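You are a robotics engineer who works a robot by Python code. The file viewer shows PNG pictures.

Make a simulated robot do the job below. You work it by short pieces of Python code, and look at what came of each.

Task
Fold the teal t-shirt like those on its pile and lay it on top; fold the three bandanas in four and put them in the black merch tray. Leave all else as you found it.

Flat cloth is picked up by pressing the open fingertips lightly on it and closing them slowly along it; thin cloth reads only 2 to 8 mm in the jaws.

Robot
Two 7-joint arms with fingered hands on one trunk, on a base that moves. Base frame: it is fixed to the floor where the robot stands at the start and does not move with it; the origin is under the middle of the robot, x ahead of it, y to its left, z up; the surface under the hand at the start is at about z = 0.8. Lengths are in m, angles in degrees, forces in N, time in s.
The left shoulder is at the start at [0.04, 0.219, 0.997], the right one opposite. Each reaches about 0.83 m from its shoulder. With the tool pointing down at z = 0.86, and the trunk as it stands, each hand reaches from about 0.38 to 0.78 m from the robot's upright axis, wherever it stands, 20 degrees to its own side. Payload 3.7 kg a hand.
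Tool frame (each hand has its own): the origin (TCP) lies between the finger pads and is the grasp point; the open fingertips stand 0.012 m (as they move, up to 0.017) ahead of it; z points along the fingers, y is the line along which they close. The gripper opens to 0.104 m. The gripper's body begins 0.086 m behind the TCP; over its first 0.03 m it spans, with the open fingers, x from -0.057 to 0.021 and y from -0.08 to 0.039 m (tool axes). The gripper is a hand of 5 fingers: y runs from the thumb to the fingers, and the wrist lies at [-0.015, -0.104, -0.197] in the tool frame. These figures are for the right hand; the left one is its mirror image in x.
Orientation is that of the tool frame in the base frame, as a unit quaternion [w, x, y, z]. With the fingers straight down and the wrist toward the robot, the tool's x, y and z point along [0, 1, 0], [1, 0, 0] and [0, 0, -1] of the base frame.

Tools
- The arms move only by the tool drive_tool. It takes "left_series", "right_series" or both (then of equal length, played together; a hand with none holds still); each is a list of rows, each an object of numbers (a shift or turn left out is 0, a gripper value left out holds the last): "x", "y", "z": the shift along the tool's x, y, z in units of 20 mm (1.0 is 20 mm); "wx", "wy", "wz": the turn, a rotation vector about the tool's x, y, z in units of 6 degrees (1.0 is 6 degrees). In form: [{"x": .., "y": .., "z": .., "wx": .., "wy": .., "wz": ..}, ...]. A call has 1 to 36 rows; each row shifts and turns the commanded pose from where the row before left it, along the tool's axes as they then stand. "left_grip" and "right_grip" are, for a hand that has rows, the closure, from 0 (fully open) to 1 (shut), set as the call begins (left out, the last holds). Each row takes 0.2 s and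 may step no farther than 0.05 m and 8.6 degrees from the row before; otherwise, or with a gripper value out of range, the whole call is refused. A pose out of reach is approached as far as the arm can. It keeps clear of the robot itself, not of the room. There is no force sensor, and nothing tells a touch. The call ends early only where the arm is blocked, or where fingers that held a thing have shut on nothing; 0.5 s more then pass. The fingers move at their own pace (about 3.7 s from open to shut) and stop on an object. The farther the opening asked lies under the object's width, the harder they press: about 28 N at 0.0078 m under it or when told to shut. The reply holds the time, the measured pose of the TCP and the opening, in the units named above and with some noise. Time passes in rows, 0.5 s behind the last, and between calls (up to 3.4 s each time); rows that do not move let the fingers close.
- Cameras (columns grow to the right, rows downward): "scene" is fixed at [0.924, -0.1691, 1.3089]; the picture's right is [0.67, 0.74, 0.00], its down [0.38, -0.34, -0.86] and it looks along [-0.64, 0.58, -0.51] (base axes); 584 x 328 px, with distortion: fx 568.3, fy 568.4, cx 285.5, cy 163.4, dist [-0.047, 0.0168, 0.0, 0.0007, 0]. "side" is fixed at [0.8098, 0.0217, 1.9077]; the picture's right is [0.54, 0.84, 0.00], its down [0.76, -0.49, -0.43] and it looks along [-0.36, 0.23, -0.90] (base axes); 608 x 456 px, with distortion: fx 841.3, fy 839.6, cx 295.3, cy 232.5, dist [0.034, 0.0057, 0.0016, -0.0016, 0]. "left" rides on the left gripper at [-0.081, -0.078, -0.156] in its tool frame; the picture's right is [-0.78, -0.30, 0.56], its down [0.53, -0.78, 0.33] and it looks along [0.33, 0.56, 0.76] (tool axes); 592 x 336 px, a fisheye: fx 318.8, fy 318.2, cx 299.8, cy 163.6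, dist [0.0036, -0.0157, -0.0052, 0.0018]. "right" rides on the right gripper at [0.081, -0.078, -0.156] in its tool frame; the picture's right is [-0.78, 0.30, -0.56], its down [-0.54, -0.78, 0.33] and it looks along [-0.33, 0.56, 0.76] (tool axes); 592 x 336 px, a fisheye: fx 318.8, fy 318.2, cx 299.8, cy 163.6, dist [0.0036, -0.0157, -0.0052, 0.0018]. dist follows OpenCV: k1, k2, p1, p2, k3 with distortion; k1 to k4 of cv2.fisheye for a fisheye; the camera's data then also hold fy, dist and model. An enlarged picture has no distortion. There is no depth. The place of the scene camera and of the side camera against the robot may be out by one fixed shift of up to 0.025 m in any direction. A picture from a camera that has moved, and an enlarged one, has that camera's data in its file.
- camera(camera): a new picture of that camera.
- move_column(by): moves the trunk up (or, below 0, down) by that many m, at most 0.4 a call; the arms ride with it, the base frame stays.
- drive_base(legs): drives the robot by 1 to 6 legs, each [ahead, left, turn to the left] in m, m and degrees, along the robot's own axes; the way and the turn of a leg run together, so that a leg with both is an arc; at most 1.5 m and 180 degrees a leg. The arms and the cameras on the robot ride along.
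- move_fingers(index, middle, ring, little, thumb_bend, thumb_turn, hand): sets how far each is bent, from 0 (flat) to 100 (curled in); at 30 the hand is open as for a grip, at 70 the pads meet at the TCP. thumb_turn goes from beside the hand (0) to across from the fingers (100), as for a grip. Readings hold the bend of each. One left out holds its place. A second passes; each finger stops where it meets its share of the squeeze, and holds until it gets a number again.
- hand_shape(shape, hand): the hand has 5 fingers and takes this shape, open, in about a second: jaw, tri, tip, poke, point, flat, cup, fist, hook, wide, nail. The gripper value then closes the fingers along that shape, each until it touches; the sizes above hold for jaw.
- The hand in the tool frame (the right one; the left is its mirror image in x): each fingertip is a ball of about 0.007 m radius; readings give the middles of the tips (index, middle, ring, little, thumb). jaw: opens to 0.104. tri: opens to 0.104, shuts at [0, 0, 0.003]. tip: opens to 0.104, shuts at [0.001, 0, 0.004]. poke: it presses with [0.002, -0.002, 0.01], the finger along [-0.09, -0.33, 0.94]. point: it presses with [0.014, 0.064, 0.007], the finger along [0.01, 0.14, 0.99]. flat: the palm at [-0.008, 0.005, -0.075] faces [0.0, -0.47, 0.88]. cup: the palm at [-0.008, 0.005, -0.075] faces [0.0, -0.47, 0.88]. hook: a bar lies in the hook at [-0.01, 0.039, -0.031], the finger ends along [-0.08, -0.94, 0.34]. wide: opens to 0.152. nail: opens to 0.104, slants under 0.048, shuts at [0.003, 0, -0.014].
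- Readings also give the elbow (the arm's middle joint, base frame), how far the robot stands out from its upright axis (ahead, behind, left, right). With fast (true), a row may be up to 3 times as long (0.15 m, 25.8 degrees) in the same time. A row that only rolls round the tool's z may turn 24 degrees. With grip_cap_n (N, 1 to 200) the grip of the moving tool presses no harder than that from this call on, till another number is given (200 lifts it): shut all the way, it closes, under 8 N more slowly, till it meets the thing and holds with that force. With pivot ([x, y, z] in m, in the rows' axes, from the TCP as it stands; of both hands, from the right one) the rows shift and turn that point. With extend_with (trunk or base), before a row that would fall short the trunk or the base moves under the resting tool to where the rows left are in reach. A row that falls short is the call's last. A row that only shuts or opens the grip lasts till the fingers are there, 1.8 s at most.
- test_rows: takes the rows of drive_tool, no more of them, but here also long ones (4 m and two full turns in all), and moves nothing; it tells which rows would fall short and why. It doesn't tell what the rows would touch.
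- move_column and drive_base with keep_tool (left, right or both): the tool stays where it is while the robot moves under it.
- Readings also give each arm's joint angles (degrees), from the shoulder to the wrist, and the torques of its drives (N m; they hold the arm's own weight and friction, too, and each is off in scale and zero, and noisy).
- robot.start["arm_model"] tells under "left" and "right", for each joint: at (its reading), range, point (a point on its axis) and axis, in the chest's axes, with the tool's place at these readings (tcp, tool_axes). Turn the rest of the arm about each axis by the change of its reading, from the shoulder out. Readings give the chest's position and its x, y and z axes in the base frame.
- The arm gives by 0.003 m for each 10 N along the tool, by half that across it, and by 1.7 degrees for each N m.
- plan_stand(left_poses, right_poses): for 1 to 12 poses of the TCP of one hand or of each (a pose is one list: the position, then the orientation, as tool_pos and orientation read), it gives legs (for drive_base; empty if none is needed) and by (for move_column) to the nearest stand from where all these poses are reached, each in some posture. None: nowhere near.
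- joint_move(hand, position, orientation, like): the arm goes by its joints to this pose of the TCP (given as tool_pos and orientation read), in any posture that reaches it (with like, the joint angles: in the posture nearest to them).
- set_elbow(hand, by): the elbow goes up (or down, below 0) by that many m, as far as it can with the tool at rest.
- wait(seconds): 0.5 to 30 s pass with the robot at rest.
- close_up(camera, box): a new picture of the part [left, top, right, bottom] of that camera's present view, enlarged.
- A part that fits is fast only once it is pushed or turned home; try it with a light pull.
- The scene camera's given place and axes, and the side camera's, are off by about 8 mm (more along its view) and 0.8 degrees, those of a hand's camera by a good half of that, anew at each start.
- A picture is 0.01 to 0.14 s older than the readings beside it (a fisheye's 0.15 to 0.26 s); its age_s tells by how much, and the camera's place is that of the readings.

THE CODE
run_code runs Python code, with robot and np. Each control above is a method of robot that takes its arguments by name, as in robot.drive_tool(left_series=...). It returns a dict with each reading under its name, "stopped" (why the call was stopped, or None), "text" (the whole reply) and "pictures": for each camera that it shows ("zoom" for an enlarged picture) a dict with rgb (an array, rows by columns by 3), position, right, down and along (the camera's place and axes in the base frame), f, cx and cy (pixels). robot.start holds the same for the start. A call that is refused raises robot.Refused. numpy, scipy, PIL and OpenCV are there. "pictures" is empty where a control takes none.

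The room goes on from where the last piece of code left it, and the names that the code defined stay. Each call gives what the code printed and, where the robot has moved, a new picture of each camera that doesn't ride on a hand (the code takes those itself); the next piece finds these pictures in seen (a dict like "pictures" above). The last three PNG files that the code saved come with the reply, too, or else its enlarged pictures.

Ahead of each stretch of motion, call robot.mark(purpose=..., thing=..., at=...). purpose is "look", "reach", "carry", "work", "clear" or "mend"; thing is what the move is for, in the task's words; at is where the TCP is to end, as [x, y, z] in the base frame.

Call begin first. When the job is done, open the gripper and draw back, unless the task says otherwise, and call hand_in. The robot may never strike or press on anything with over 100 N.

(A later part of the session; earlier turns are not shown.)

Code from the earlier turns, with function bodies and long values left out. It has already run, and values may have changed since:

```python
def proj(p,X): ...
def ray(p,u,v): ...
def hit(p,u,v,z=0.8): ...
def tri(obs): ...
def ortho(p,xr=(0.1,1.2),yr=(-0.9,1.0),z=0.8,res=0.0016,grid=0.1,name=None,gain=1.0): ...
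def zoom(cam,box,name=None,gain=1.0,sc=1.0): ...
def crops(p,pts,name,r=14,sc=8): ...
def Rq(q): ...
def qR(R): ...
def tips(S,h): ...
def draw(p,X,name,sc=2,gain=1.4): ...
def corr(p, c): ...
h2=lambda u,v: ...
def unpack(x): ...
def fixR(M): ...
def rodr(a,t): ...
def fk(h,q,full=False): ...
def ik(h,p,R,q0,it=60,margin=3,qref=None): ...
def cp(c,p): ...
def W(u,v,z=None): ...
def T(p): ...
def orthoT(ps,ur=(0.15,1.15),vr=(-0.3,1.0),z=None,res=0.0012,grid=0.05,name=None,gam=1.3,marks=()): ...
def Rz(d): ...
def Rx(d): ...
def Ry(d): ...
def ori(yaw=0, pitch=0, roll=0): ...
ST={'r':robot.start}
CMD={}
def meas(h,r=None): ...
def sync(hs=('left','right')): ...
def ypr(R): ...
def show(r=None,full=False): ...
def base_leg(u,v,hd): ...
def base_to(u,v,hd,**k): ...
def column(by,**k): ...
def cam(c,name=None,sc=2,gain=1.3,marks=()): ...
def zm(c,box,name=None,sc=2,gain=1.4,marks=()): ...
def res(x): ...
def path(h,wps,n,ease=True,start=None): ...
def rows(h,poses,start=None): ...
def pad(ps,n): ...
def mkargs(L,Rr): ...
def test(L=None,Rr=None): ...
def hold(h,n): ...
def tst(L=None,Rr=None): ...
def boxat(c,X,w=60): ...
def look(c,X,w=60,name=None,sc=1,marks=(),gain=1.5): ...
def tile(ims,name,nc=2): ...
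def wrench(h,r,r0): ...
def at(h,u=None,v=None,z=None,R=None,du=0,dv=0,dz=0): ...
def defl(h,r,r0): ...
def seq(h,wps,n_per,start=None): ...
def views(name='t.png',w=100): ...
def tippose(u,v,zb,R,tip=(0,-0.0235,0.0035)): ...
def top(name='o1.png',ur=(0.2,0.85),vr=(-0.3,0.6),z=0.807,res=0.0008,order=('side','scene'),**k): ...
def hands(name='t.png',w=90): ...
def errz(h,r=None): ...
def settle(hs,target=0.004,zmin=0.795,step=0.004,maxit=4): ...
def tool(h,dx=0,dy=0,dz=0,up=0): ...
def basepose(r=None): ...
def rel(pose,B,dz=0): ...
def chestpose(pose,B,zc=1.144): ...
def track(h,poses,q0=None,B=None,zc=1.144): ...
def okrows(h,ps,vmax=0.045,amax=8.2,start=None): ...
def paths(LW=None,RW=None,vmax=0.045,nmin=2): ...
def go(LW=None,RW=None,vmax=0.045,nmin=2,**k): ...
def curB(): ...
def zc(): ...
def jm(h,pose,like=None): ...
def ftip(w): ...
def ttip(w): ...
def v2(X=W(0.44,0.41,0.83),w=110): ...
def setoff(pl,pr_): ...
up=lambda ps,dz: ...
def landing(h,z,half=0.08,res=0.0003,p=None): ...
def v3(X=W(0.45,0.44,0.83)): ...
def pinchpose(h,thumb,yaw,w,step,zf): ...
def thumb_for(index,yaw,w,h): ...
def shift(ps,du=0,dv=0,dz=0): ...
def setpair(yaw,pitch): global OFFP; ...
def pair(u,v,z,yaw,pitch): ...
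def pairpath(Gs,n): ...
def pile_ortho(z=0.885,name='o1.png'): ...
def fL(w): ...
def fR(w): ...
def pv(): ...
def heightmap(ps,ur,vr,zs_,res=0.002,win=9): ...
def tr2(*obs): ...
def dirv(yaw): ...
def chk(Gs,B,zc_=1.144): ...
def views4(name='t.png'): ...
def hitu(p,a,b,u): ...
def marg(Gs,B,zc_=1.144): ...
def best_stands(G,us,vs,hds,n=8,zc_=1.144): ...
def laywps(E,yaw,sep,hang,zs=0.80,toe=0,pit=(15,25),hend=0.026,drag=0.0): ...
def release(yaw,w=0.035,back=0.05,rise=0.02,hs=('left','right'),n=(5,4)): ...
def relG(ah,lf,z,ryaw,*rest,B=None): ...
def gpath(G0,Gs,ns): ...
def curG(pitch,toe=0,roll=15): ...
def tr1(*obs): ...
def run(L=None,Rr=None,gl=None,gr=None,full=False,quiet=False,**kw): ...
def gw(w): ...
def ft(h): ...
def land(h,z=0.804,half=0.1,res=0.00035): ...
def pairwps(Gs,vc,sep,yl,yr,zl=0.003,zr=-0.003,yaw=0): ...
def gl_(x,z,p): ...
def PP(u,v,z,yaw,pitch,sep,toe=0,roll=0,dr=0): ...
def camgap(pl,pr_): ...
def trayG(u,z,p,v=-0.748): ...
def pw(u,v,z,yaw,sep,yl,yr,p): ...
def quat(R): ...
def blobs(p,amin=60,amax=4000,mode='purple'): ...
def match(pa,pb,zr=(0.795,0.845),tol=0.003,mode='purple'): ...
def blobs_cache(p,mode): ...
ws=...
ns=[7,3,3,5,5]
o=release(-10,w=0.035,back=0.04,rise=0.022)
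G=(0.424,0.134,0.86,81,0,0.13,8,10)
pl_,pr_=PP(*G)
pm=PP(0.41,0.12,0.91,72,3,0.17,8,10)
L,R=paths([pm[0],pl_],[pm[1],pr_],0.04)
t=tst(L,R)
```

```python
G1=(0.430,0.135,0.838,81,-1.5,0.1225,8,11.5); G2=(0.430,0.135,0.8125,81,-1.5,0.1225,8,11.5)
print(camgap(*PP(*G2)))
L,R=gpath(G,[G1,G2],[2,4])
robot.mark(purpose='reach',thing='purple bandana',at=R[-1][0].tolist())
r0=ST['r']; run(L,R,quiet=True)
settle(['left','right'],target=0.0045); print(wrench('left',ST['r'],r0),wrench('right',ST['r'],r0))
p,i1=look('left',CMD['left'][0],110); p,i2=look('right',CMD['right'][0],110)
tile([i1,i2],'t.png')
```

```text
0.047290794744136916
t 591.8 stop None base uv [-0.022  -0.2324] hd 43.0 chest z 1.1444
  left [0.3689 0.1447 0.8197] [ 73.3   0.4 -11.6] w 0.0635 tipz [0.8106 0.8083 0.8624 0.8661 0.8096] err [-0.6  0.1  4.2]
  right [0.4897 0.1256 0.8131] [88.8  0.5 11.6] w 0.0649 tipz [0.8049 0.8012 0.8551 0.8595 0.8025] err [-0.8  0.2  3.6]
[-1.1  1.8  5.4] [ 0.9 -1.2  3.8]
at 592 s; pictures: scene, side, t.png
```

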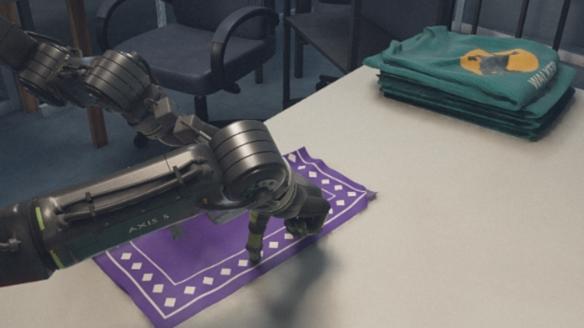

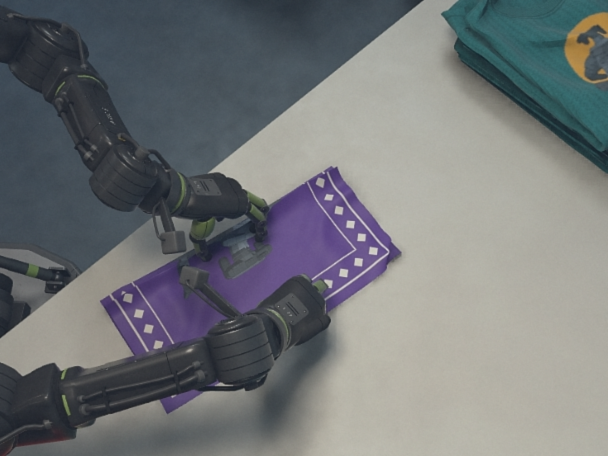

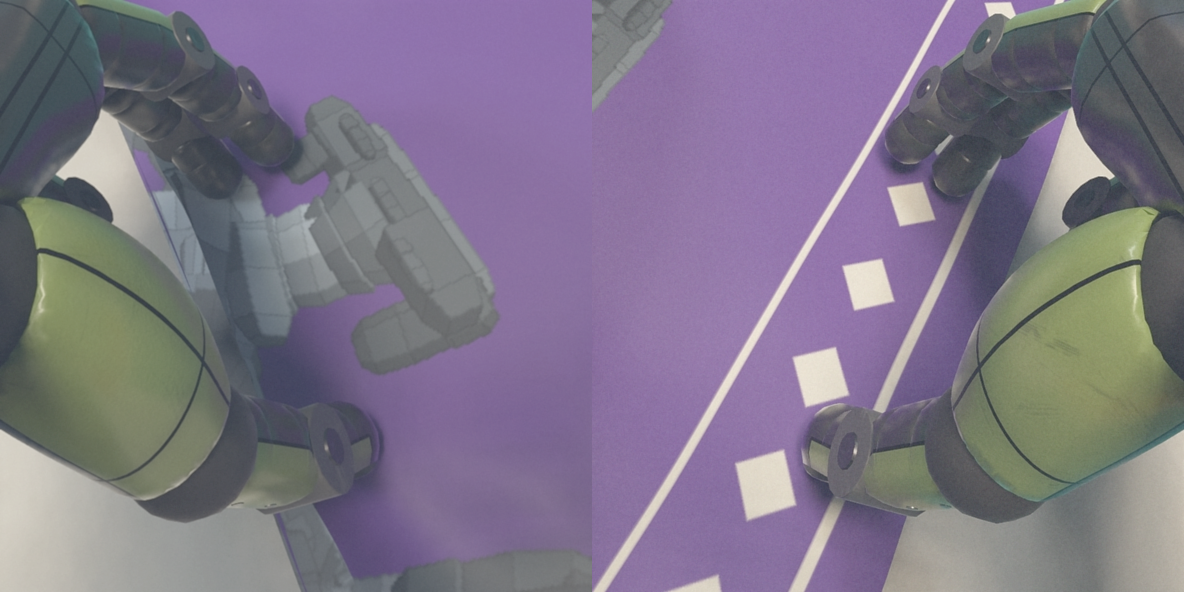

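```python
robot.mark(purpose='work',thing='purple bandana',at=CMD['right'][0].tolist())
run([at('left',dz=-0.001)]*13,[at('right',dz=-0.0022)]*13,gl=1,gr=1,grip_cap_n=16); ft('left'); ft('right'); print(ST['r']['left_fingertips'],ST['r']['right_fingertips'])
p,i1=look('left',CMD['left'][0],110); p,i2=look('right',CMD['right'][0],110); p,i3=look('scene',CMD['right'][0],70);  p,i4=look('side',W(0.42,0.13,0.81),170)
tile([i1,i2,i3,i4],'t.png')
```

```text
t 594.9 stop None base uv [-0.0221 -0.2325] hd 43.0 chest z 1.1443
  left [0.3703 0.1448 0.8204] [ 73.    0.4 -11.9] w 0.0 tipz [0.8111 0.8082 0.8629 0.8665 0.8101] err [0.8 0.2 5.9]
  right [0.4879 0.1269 0.8128] [88.9  0.4 11.8] w 0.0 tipz [0.8037 0.8008 0.8573 0.8606 0.8022] err [-2.6  1.5  5.5]
left index [-0.01    0.0014  0.0045] thumb [-0.0015 -0.0143  0.0036] w 0.0
right index [0.0081 0.0036 0.0039] thumb [ 0.0001 -0.0101  0.0036] w 0.0
[[-0.01, 0.0014, 0.0045], [0.0083, 0.0109, 0.0036], [0.0238, -0.0063, -0.0557], [0.0365, -0.0073, -0.062], [-0.0015, -0.0143, 0.0036]] [[0.0081, 0.0036, 0.0039], [-0.0086, 0.0099, 0.0034], [-0.0248, -0.0074, -0.0579], [-0.0357, -0.0086, -0.0635], [0.0001, -0.0101, 0.0036]]
at 595 s; pictures: scene, side, t.png
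```

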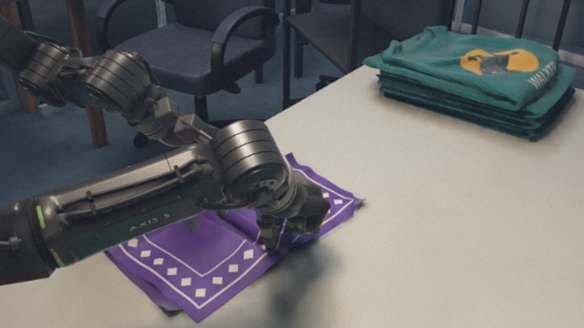

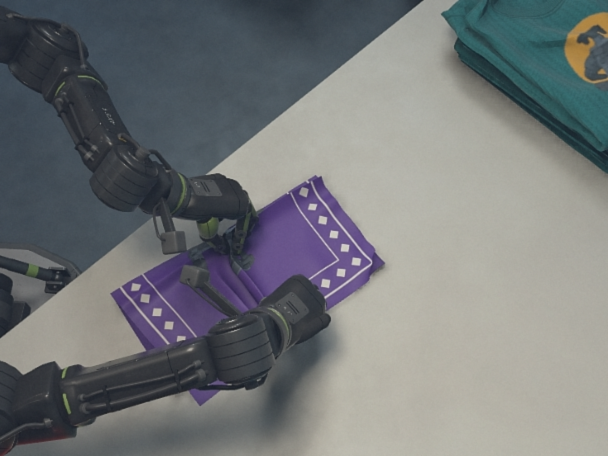

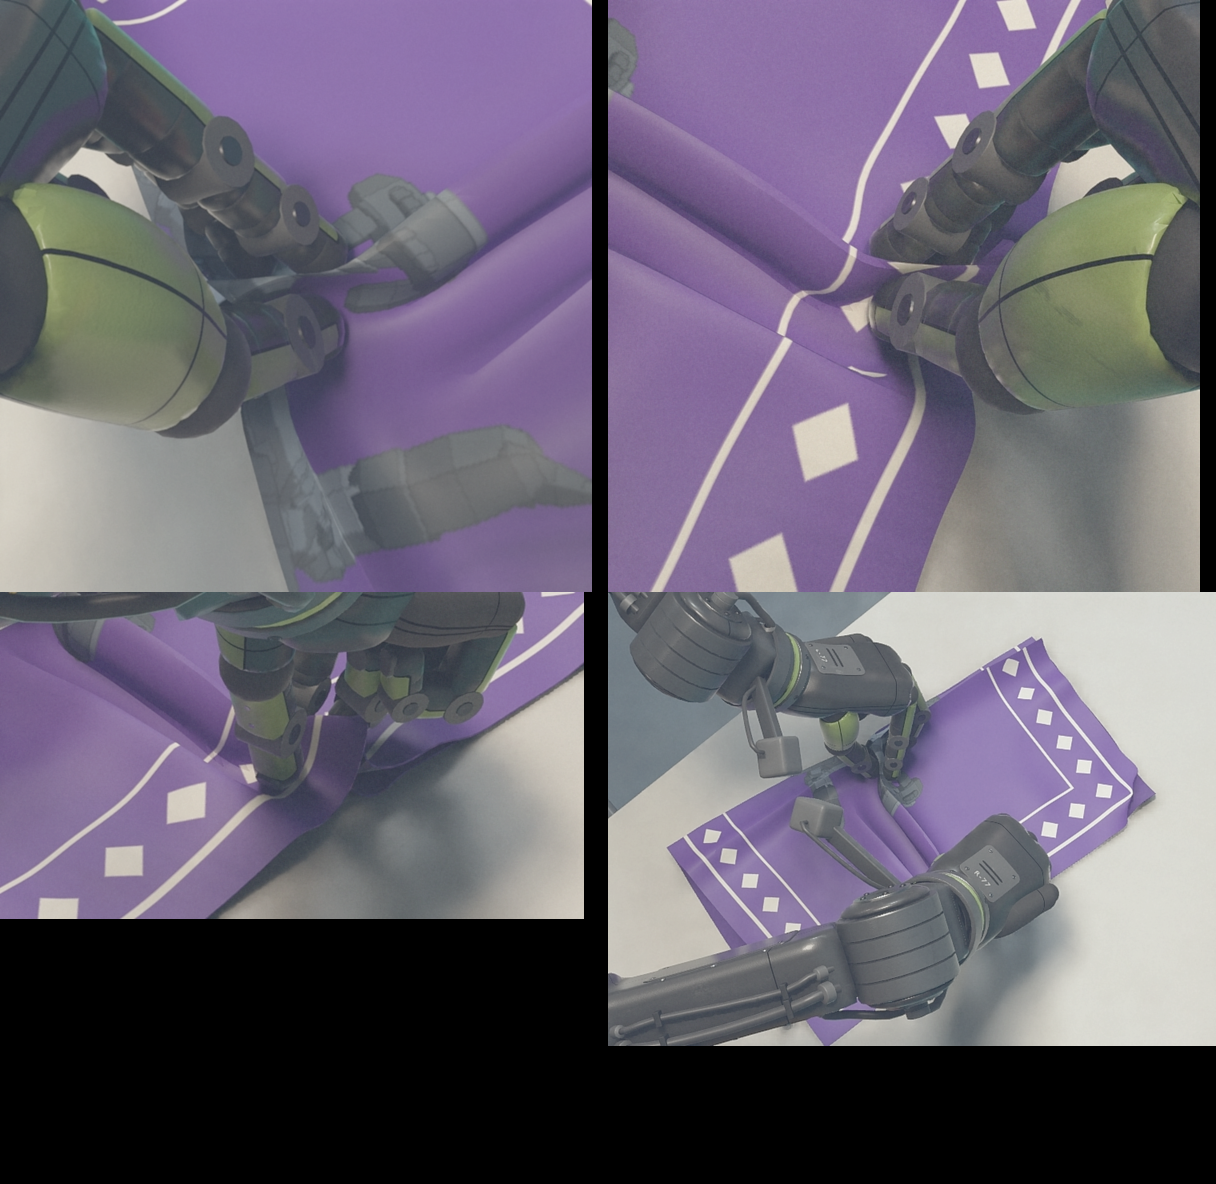

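```python
G0_=curG(-1.5,8,11.5); print(np.round(G0_,4))
G1=(0.43,0.135,0.87,81,1,0.1195,8,12.5)
L,R=gpath(G0_,[G1],[4])
robot.mark(purpose='work',thing='purple bandana',at=R[-1][0].tolist())
run(L,R); ft('left'); ft('right')
p,i1=look('left',CMD['left'][0]-[0,0,0.02],140); p,i2=look('right',CMD['right'][0]-[0,0,0.02],140); p,i3=look('scene',CMD['right'][0]-[0,0,0.03],110);  p,i4=look('side',W(0.42,0.13,0.81),170)
tile([i1,i2,i3,i4],'t.png')
```

```text
[ 0.43    0.135   0.8109 81.     -1.5     0.1225  8.     11.5   ]
t 596.7 stop None base uv [-0.022  -0.2324] hd 43.0 chest z 1.1442
  left [0.3709 0.1432 0.8746] [ 73.1   2.4 -12.3] w 0.0 tipz [0.8648 0.8639 0.9252 0.9278 0.8635] err [-0.1 -1.2  1.6]
  right [0.4865 0.1262 0.8678] [88.8  2.5 12.5] w 0.0 tipz [0.8584 0.8569 0.9179 0.922  0.8564] err [-2.5  0.5  0.8]
left index [-0.0029  0.0041  0.0037] thumb [ 0.0041 -0.0089  0.0029] w 0.0
right index [0.0065 0.0037 0.0041] thumb [-0.0016 -0.0092  0.0038] w 0.0
at 597 s; pictures: scene, side, t.png
```

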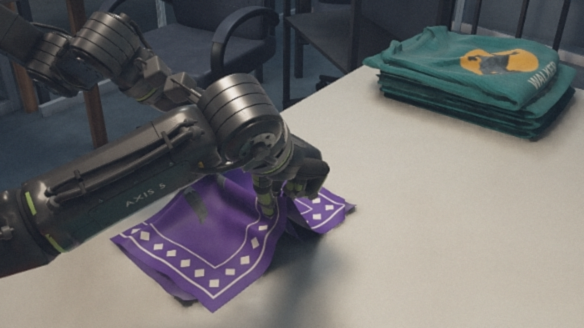

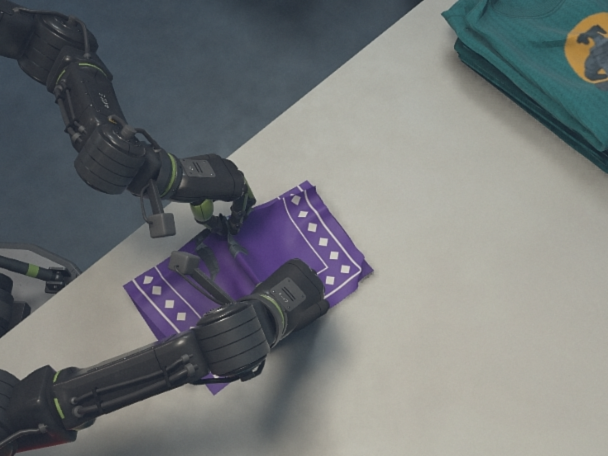

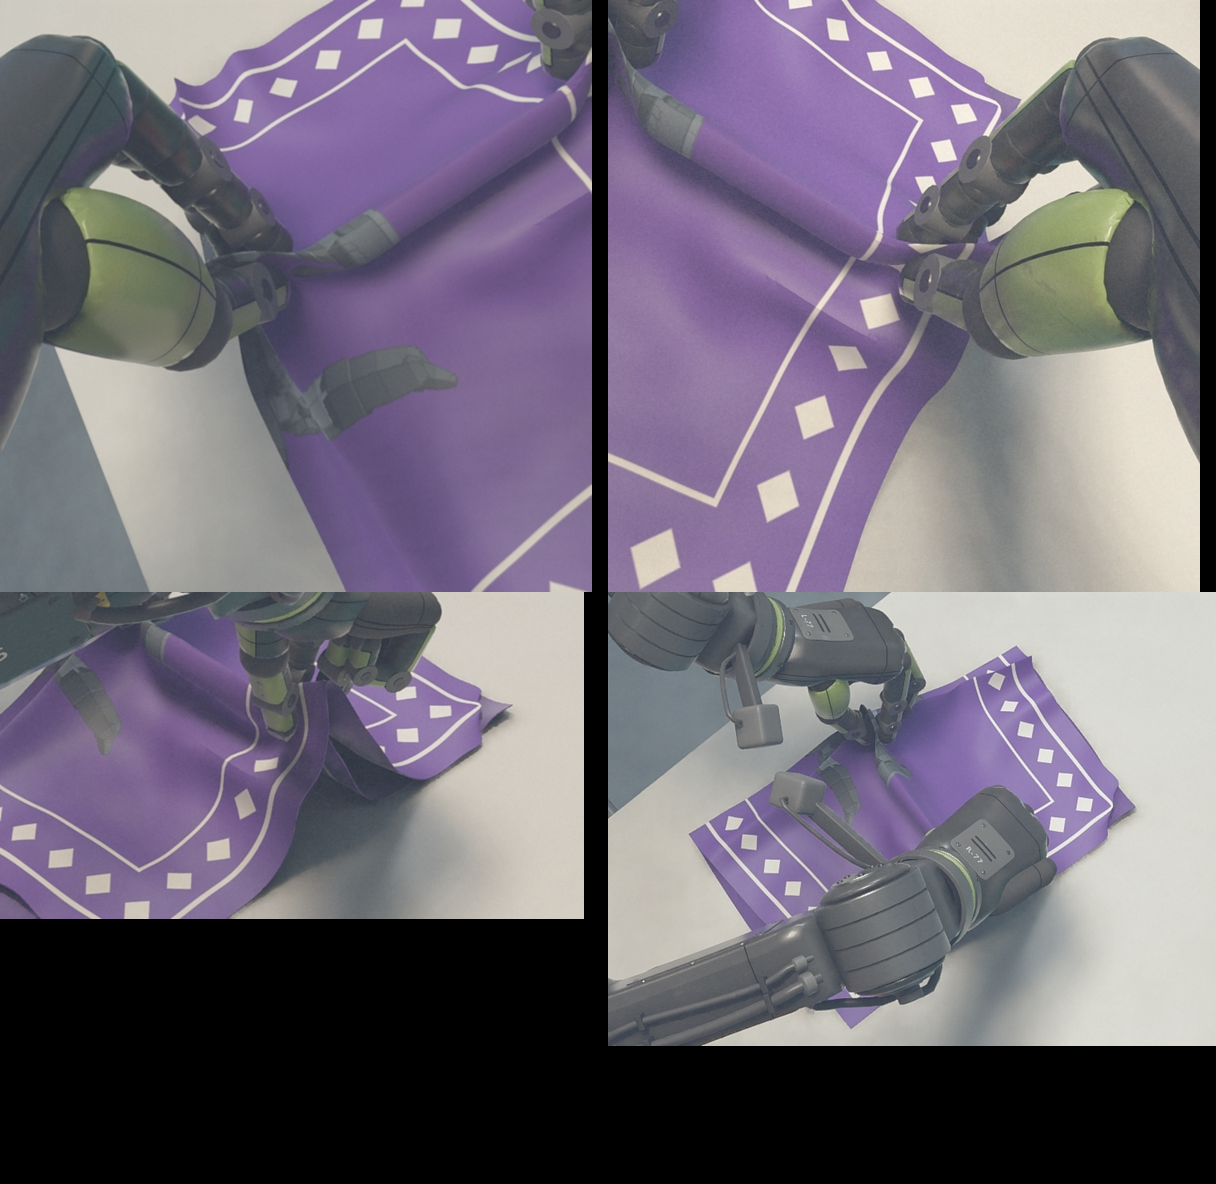

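```python
SEP=0.1195
G2=(0.435,0.135,0.97,76,8,SEP,8,13); G3=relG(0.60,-0.02,1.075,14,16,SEP,8,13)
L,R=gpath(G1,[G2,G3],[4,6]); print(np.round(G3,3),okrows('left',L),okrows('right',R),min(camgap(a,b) for a,b in zip(L,R))); t=tst(L,R)
if 'short' not in t['text']:
    robot.mark(purpose='work',thing='purple bandana',at=R[-1][0].tolist())
    run(L,R); ft('left'); ft('right')
    c_=(CMD['left'][0]+CMD['right'][0])/2
    p,i1=look('left',c_-[0,0,0.06],165); p,i2=look('right',c_-[0,0,0.06],165); p,i3=look('scene',c_-[0,0,0.11],230);  p,i4=look('side',c_-[0,0,0.1],170)
    tile([i1,i2,i3,i4],'t.png')
```

```text
[ 0.43   0.162  1.075 57.    16.     0.12   8.    13.   ] True True 0.051547499331773744
['every row is in reach']
t 599.2 stop None base uv [-0.022  -0.2324] hd 43.0 chest z 1.144
  left [0.3794 0.1937 1.0793] [ 48.8  17.5 -10.8] w 0.0 tipz [1.0706 1.0708 1.1269 1.1297 1.0662] err [-0.9 -1.1  1.3]
  right [0.4781 0.1309 1.0738] [65.3 17.9 10.8] w 0.0 tipz [1.0653 1.0654 1.121  1.1248 1.0601] err [-2.5  1.2  1.8]
left index [-0.0029  0.0041  0.0037] thumb [ 0.0041 -0.0089  0.0029] w 0.0
right index [0.0065 0.0037 0.0041] thumb [-0.0016 -0.0092  0.0038] w 0.0
at 600 s; pictures: scene, side, t.png
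```

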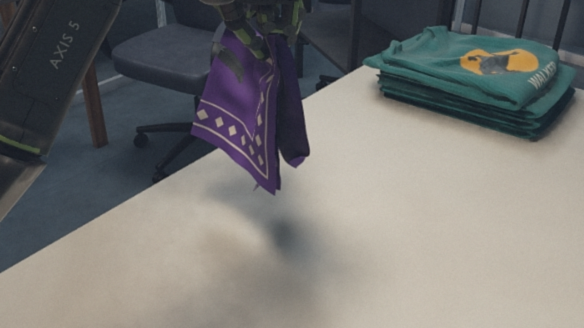

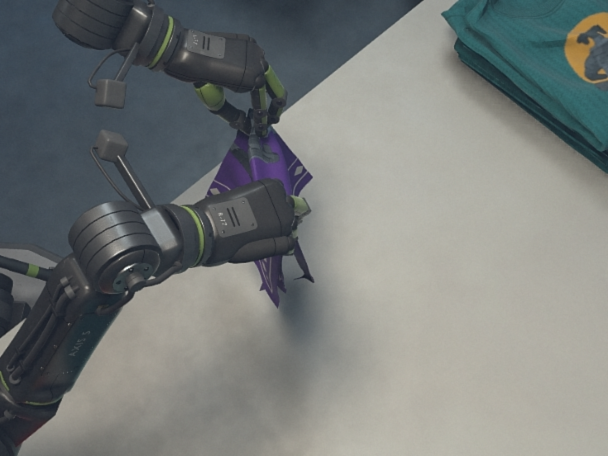

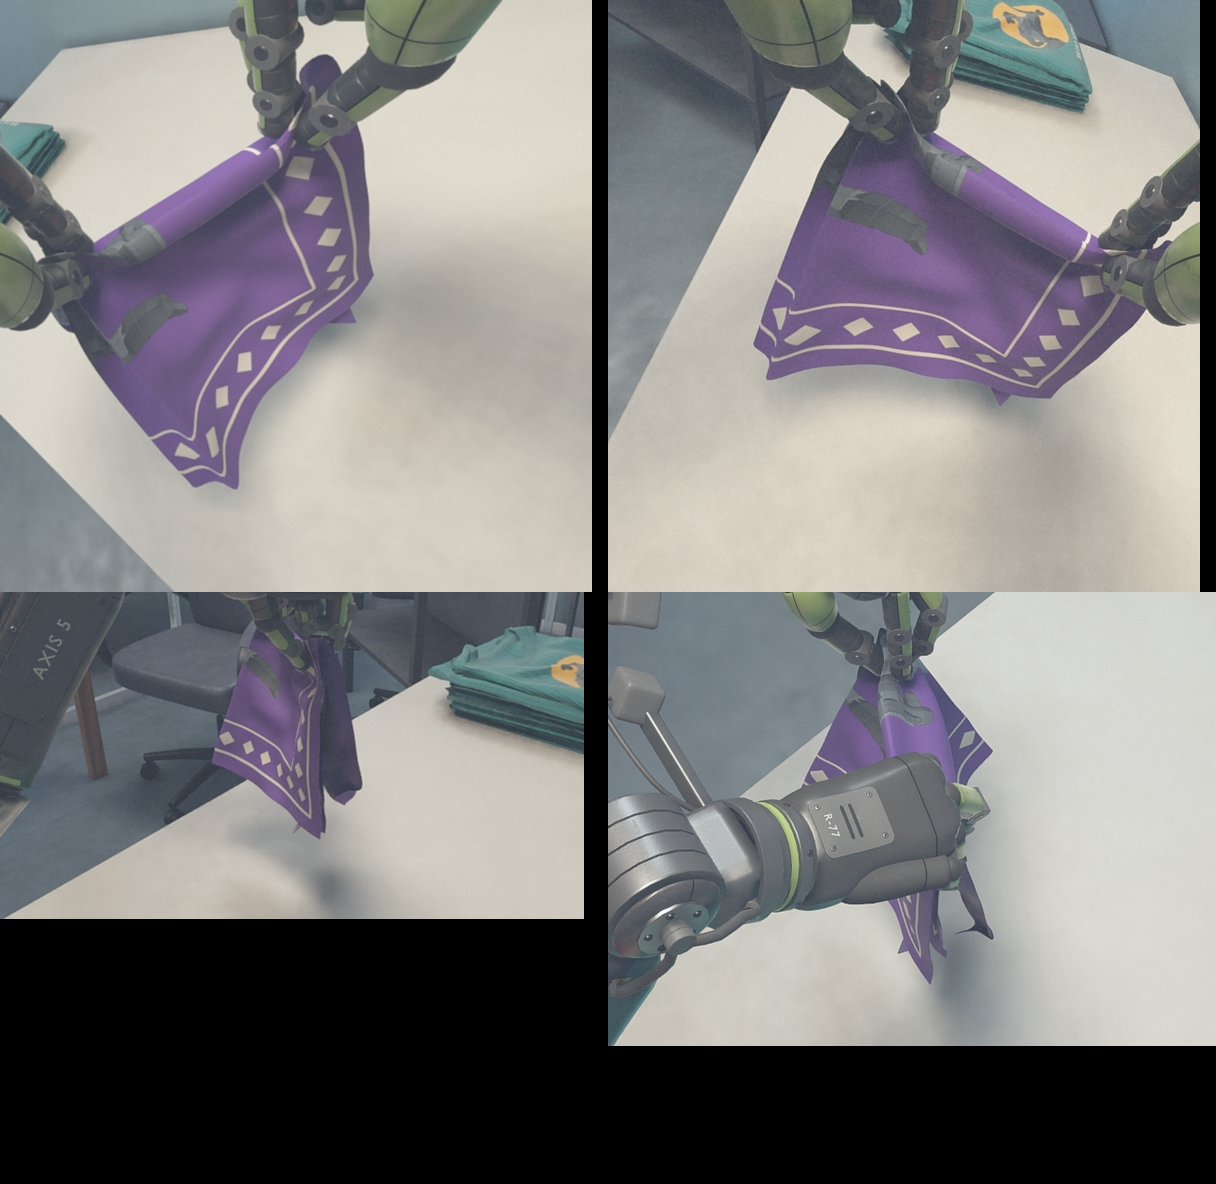

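```python
G4=relG(0.60,-0.04,1.105,10,18,SEP,8,13)
L,R=gpath(G3,[G4],[3]); t=tst(L,R)
robot.mark(purpose='carry',thing='purple bandana',at=W(0.74,-0.76,1.10).tolist())
run(L,R,quiet=True); base_to(0.145,-0.555,-10); ft('left'); ft('right')
tile([draw(cam(c),[],None,1) for c in ('left','right')],'t.png')
tile([orthoT(cam(c),(0.66,1.02),(-0.95,-0.55),z=0.82,res=0.0007,gam=1.6) for c in ('left','right')],'a.png')
```

```text
['every row is in reach']
t 604.5 stop None base uv [ 0.1476 -0.5581] hd -9.8 chest z 1.144
  left [ 0.7307 -0.6389  1.1095] [ -8.2  19.5 -10.4] w 0.0 tipz [1.1009 1.1014 1.1565 1.1594 1.0964] err [0. 0. 0.]
  right [ 0.7315 -0.7557  1.1034] [ 8.5 19.5 10.9] w 0.0 tipz [1.095  1.0942 1.1499 1.1536 1.0896] err [0. 0. 0.]
left index [-0.0029  0.0041  0.0037] thumb [ 0.0034 -0.0085  0.0029] w 0.0
right index [0.0065 0.0037 0.0041] thumb [-0.0015 -0.008   0.0042] w 0.0
at 605 s; pictures: scene, side, t.png, a.png
```

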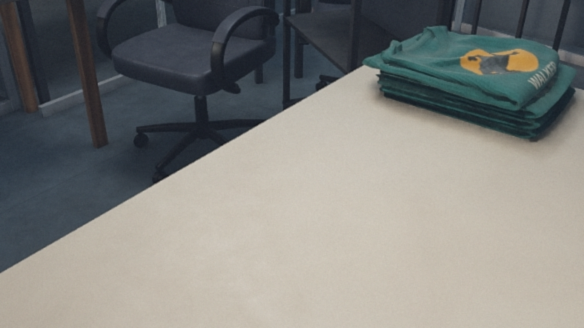

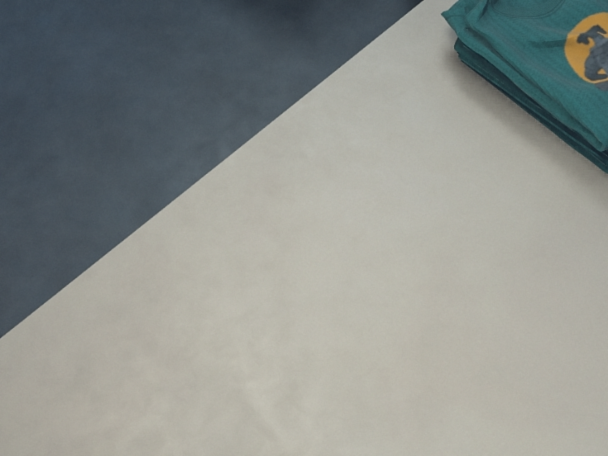

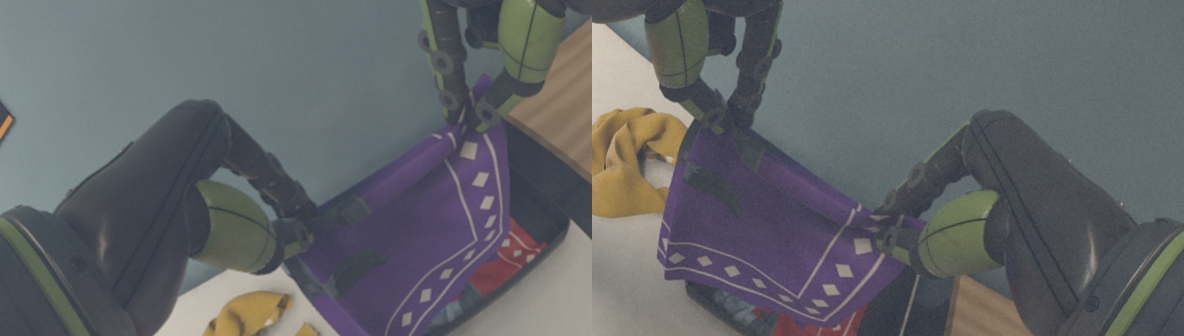

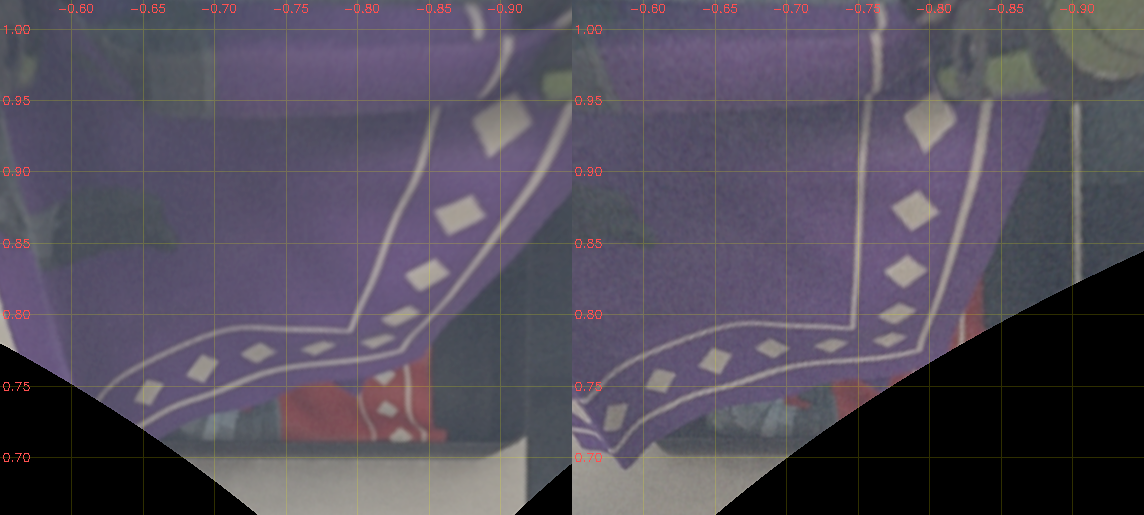

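```python
def trayG(u,z,p,v=-0.748): return (u,v,z,0,p,SEP,8,13)
Gc=curG(18,8,13); print(np.round(Gc,3))
Gs=[trayG(0.86,1.09,38,-0.735),trayG(0.94,1.05,48),trayG(0.94,1.012,48),trayG(0.922,0.992,45),trayG(0.882,0.97,42),trayG(0.822,0.91,24),trayG(0.763,0.858,6)]; ns=[5,6,3,2,3,4,5]
L,R=gpath(Gc,Gs,ns); print(okrows('left',L),okrows('right',R),min(camgap(a,b) for a,b in zip(L,R)),max(np.linalg.norm(a[0]-b[0]) for a,b in zip(L,R))); t=tst(L,R)
if 'short' not in t['text']:
    robot.mark(purpose='carry',thing='purple bandana',at=R[-1][0].tolist())
    run(L,R,full=True); ft('left'); ft('right')
    tile([draw(cam(c),[],None,1) for c in ('left','right')]+[look(c,W(0.85,-0.75,0.82),120)[1] for c in ('left','right')],'t.png')
```

```text
[ 0.731 -0.697  1.106  0.358 18.     0.117  8.    13.   ]
True True 0.051630125771605286 0.11965053280282545
['every row is in reach']
t 611.7 stop None base uv [ 0.1476 -0.558 ] hd -9.8 chest z 1.1436
  left [ 0.7637 -0.6891  0.8616] [ -7.9   8.2 -12.2] w 0.0 tipz [0.8522 0.8517 0.9111 0.9138 0.8499] err [ 0.7 -0.8  0.6]
    q [57.6, 9.4, -59.7, 76.8, 20.2, -68.3, 62.3] tau [15.4, 0.92, 4.94, 1.87, -1.2, -0.45, -0.28] bend [70.0, 70.0, 100.0, 100.0, 70.0, 100.0] elb [ 0.4994 -0.3618  0.9839]
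  right [ 0.7636 -0.8051  0.8556] [ 7.9  7.9 12.1] w 0.0 tipz [0.8465 0.8466 0.905  0.909  0.8431] err [0.6 2.7 0.6]
    q [45.2, 17.0, -23.2, 74.0, 40.8, -66.0, 2.7] tau [20.59, 4.11, 4.41, 2.87, -0.64, 0.91, -0.19] bend [69.0, 70.0, 100.0, 100.0, 70.0, 100.0] elb [ 0.362  -0.9048  0.9419]
left index [-0.0029  0.0041  0.0037] thumb [ 0.0034 -0.0085  0.0029] w 0.0
right index [0.0065 0.0037 0.0041] thumb [-0.0015 -0.008   0.0042] w 0.0
at 612 s; pictures: scene, side, t.png
```

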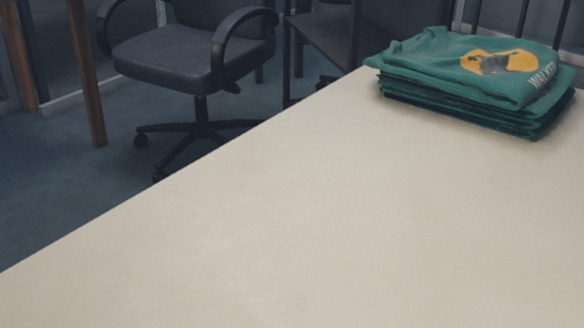

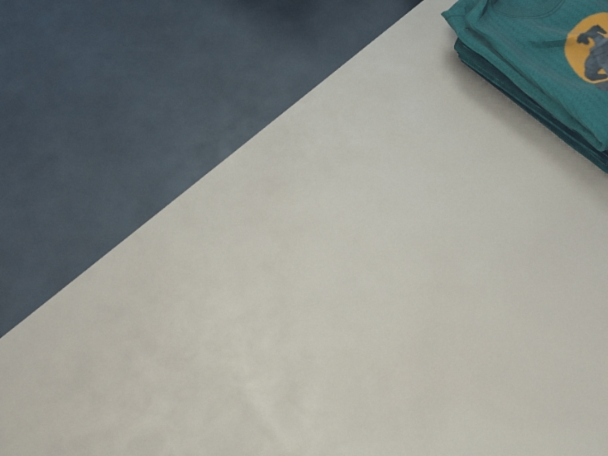

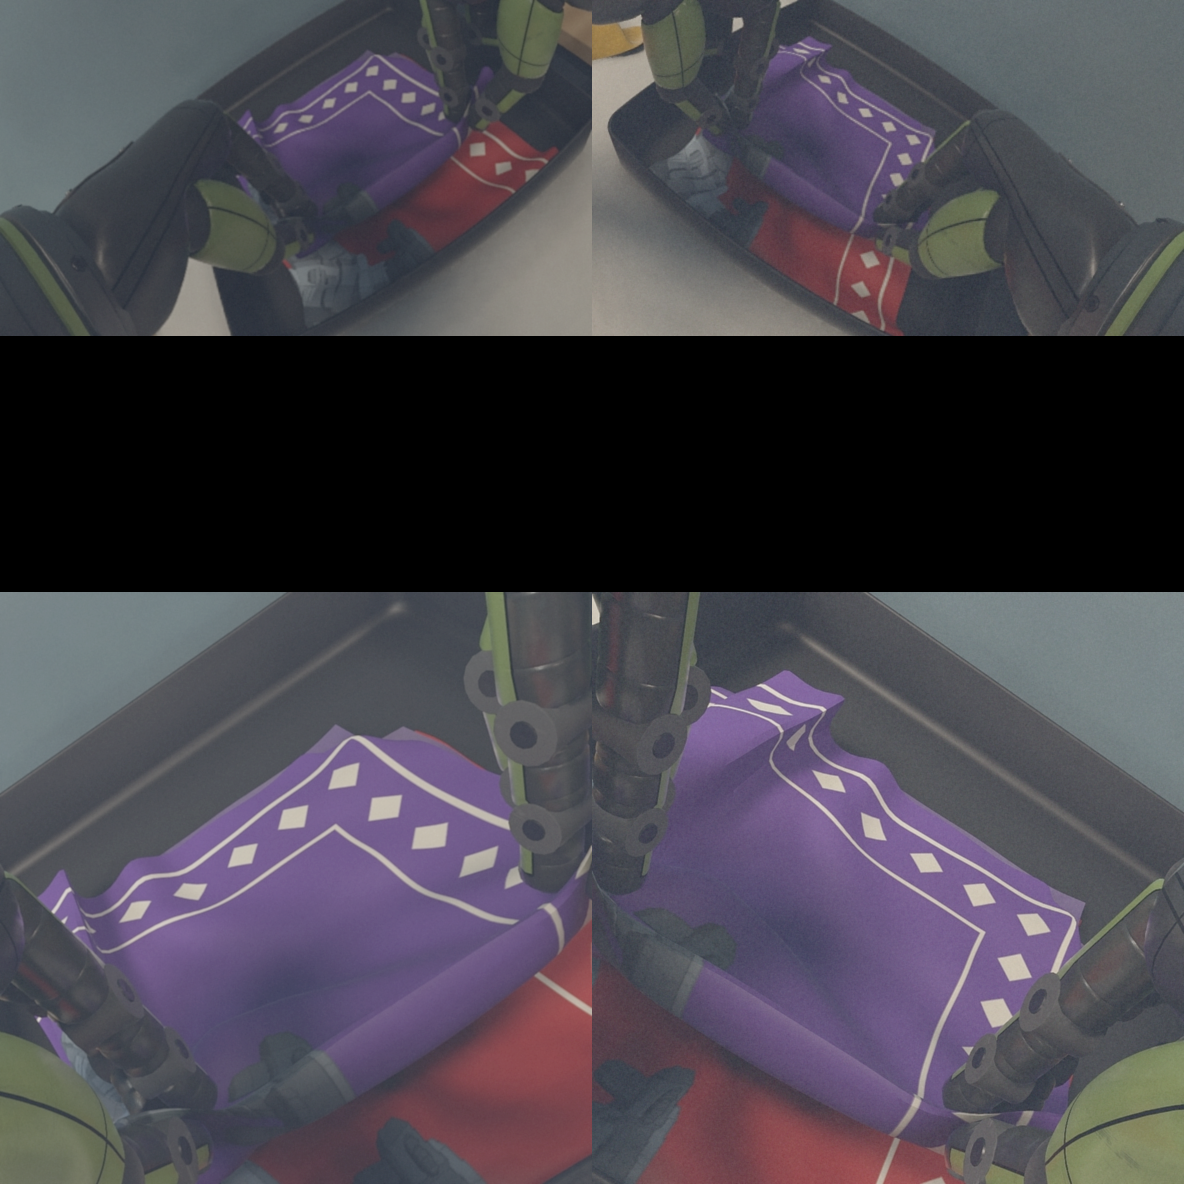

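```python
Gc=Gs[-1]
Gr=[trayG(0.758,0.847,5),trayG(0.756,0.849,5),(0.746,-0.748,0.878,0,8,0.125,8,13),(0.73,-0.745,0.935,0,8,0.16,8,11),(0.68,-0.72,1.03,0,12,0.22,6,4)]
L,R=gpath(Gc,Gr,[2,3,3,3,4]); print(okrows('left',L),okrows('right',R)); t=tst(L,R)
if 'short' not in t['text']:
    robot.mark(purpose='carry',thing='purple bandana',at=R[1][0].tolist()); run(L[:2],R[:2],quiet=True)
    robot.mark(purpose='clear',thing='purple bandana',at=R[-1][0].tolist())
    run(L[2:],R[2:],gl=gw(0.03),gr=gw(0.03))
    pl,i1=look('left',W(0.83,-0.75,0.82),100); pr,i2=look('right',W(0.83,-0.75,0.82),100)
    tile([draw(cam(c),[],None,1) for c in ('left','right')]+[i1,i2],'t.png')
    tile([orthoT(p,(0.66,1.02),(-0.95,-0.55),z=0.825,res=0.0007,gam=1.6) for p in (pl,pr)],'a.png')
```

```text
True True
['every row is in reach']
t 617.2 stop None base uv [ 0.1476 -0.558 ] hd -9.8 chest z 1.1436
  left [ 0.679  -0.6088  1.0329] [-5.8 12.4 -3. ] w 0.0288 tipz [1.0276 1.0265 1.0787 1.0821 1.0177] err [-1.   1.2 -0.1]
  right [ 0.6791 -0.8282  1.0277] [ 6.4 12.1  2.3] w 0.0334 tipz [1.0226 1.0221 1.073  1.0783 1.0127] err [-0.9  1.8  0.7]
at 617 s; pictures: scene, side, t.png, a.png
```

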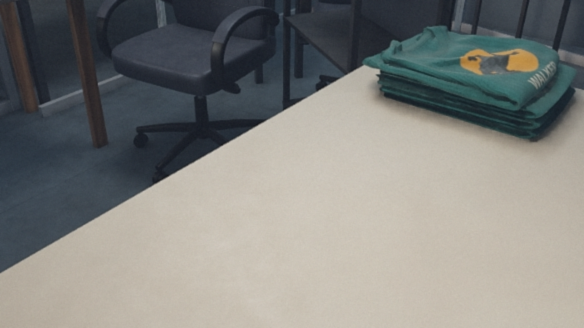

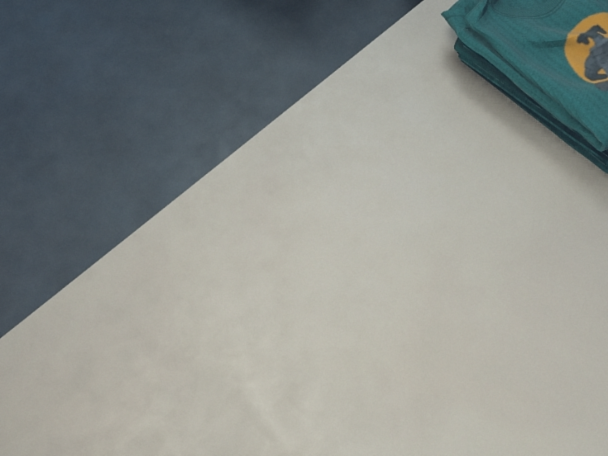

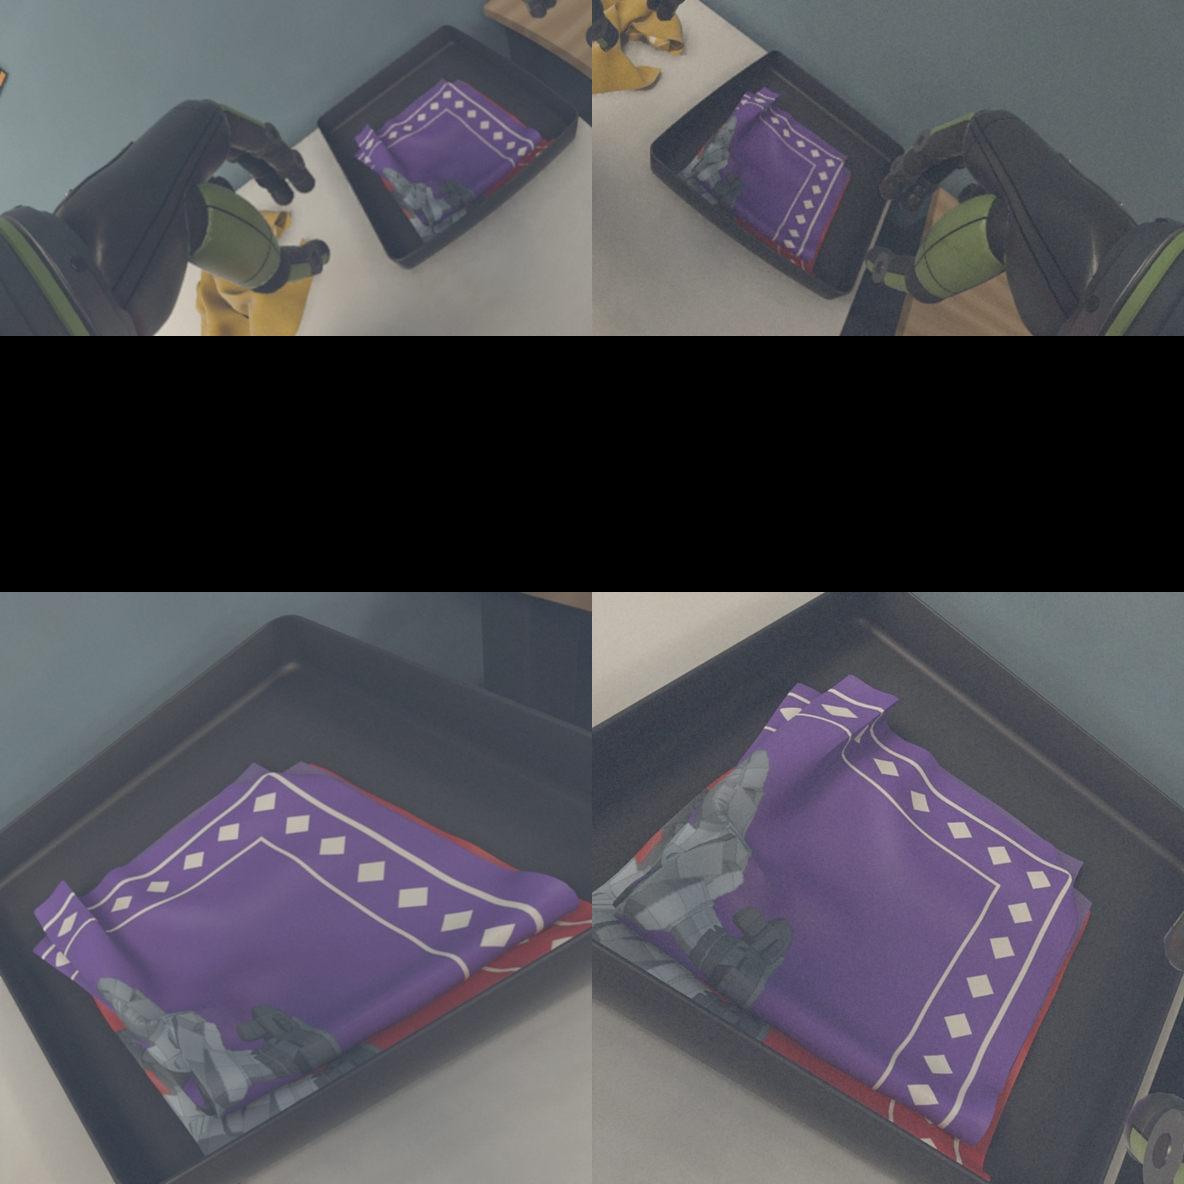

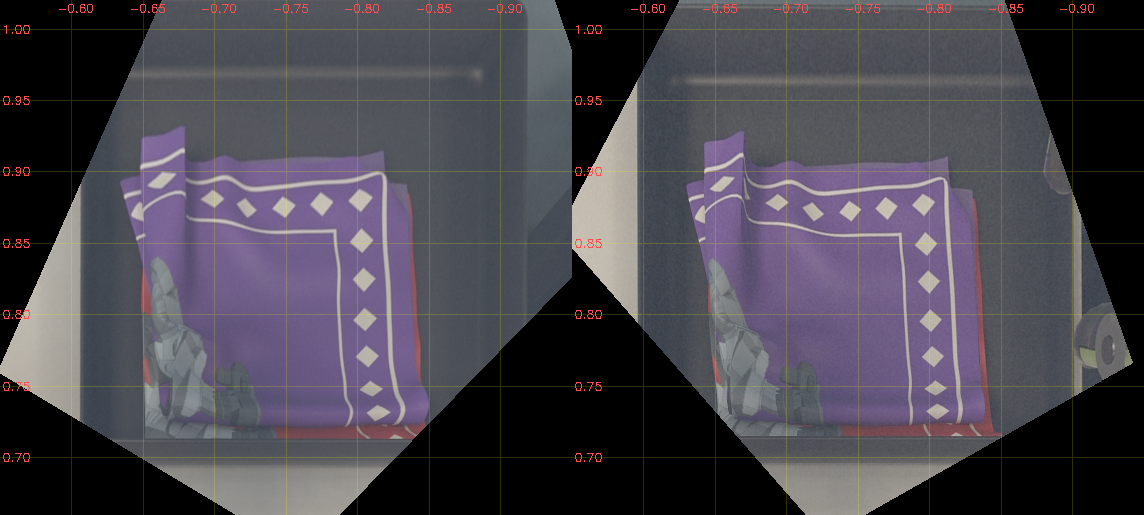

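```python
robot.mark(purpose='reach',thing='yellow bandana',at=W(0.63,-0.21,1.03).tolist())
base_to(0.10,-0.25,0)
X=W(0.82,-0.36,0.82)
pl,i1=look('left',X,125); pr,i2=look('right',X,125)
tile([draw(cam(c),[],None,1) for c in ('left','right')]+[i1,i2],'t.png')
tile([orthoT(p,(0.62,1.02),(-0.58,-0.16),z=0.805,res=0.0007,gam=1.5) for p in (pl,pr)],'a.png')
```

```text
t 619.8 stop None base uv [ 0.0987 -0.2472] hd -0.6 chest z 1.1437
  left [ 0.6339 -0.21    1.0326] [ 3.6 12.3 -3. ] w 0.0288 tipz [1.0273 1.0261 1.0784 1.0818 1.0174] err [0. 0. 0.]
  right [ 0.6696 -0.4265  1.0279] [15.9 12.1  2.3] w 0.0334 tipz [1.0228 1.0223 1.0732 1.0785 1.0129] err [0. 0. 0.]
at 620 s; pictures: scene, side, t.png, a.png
```

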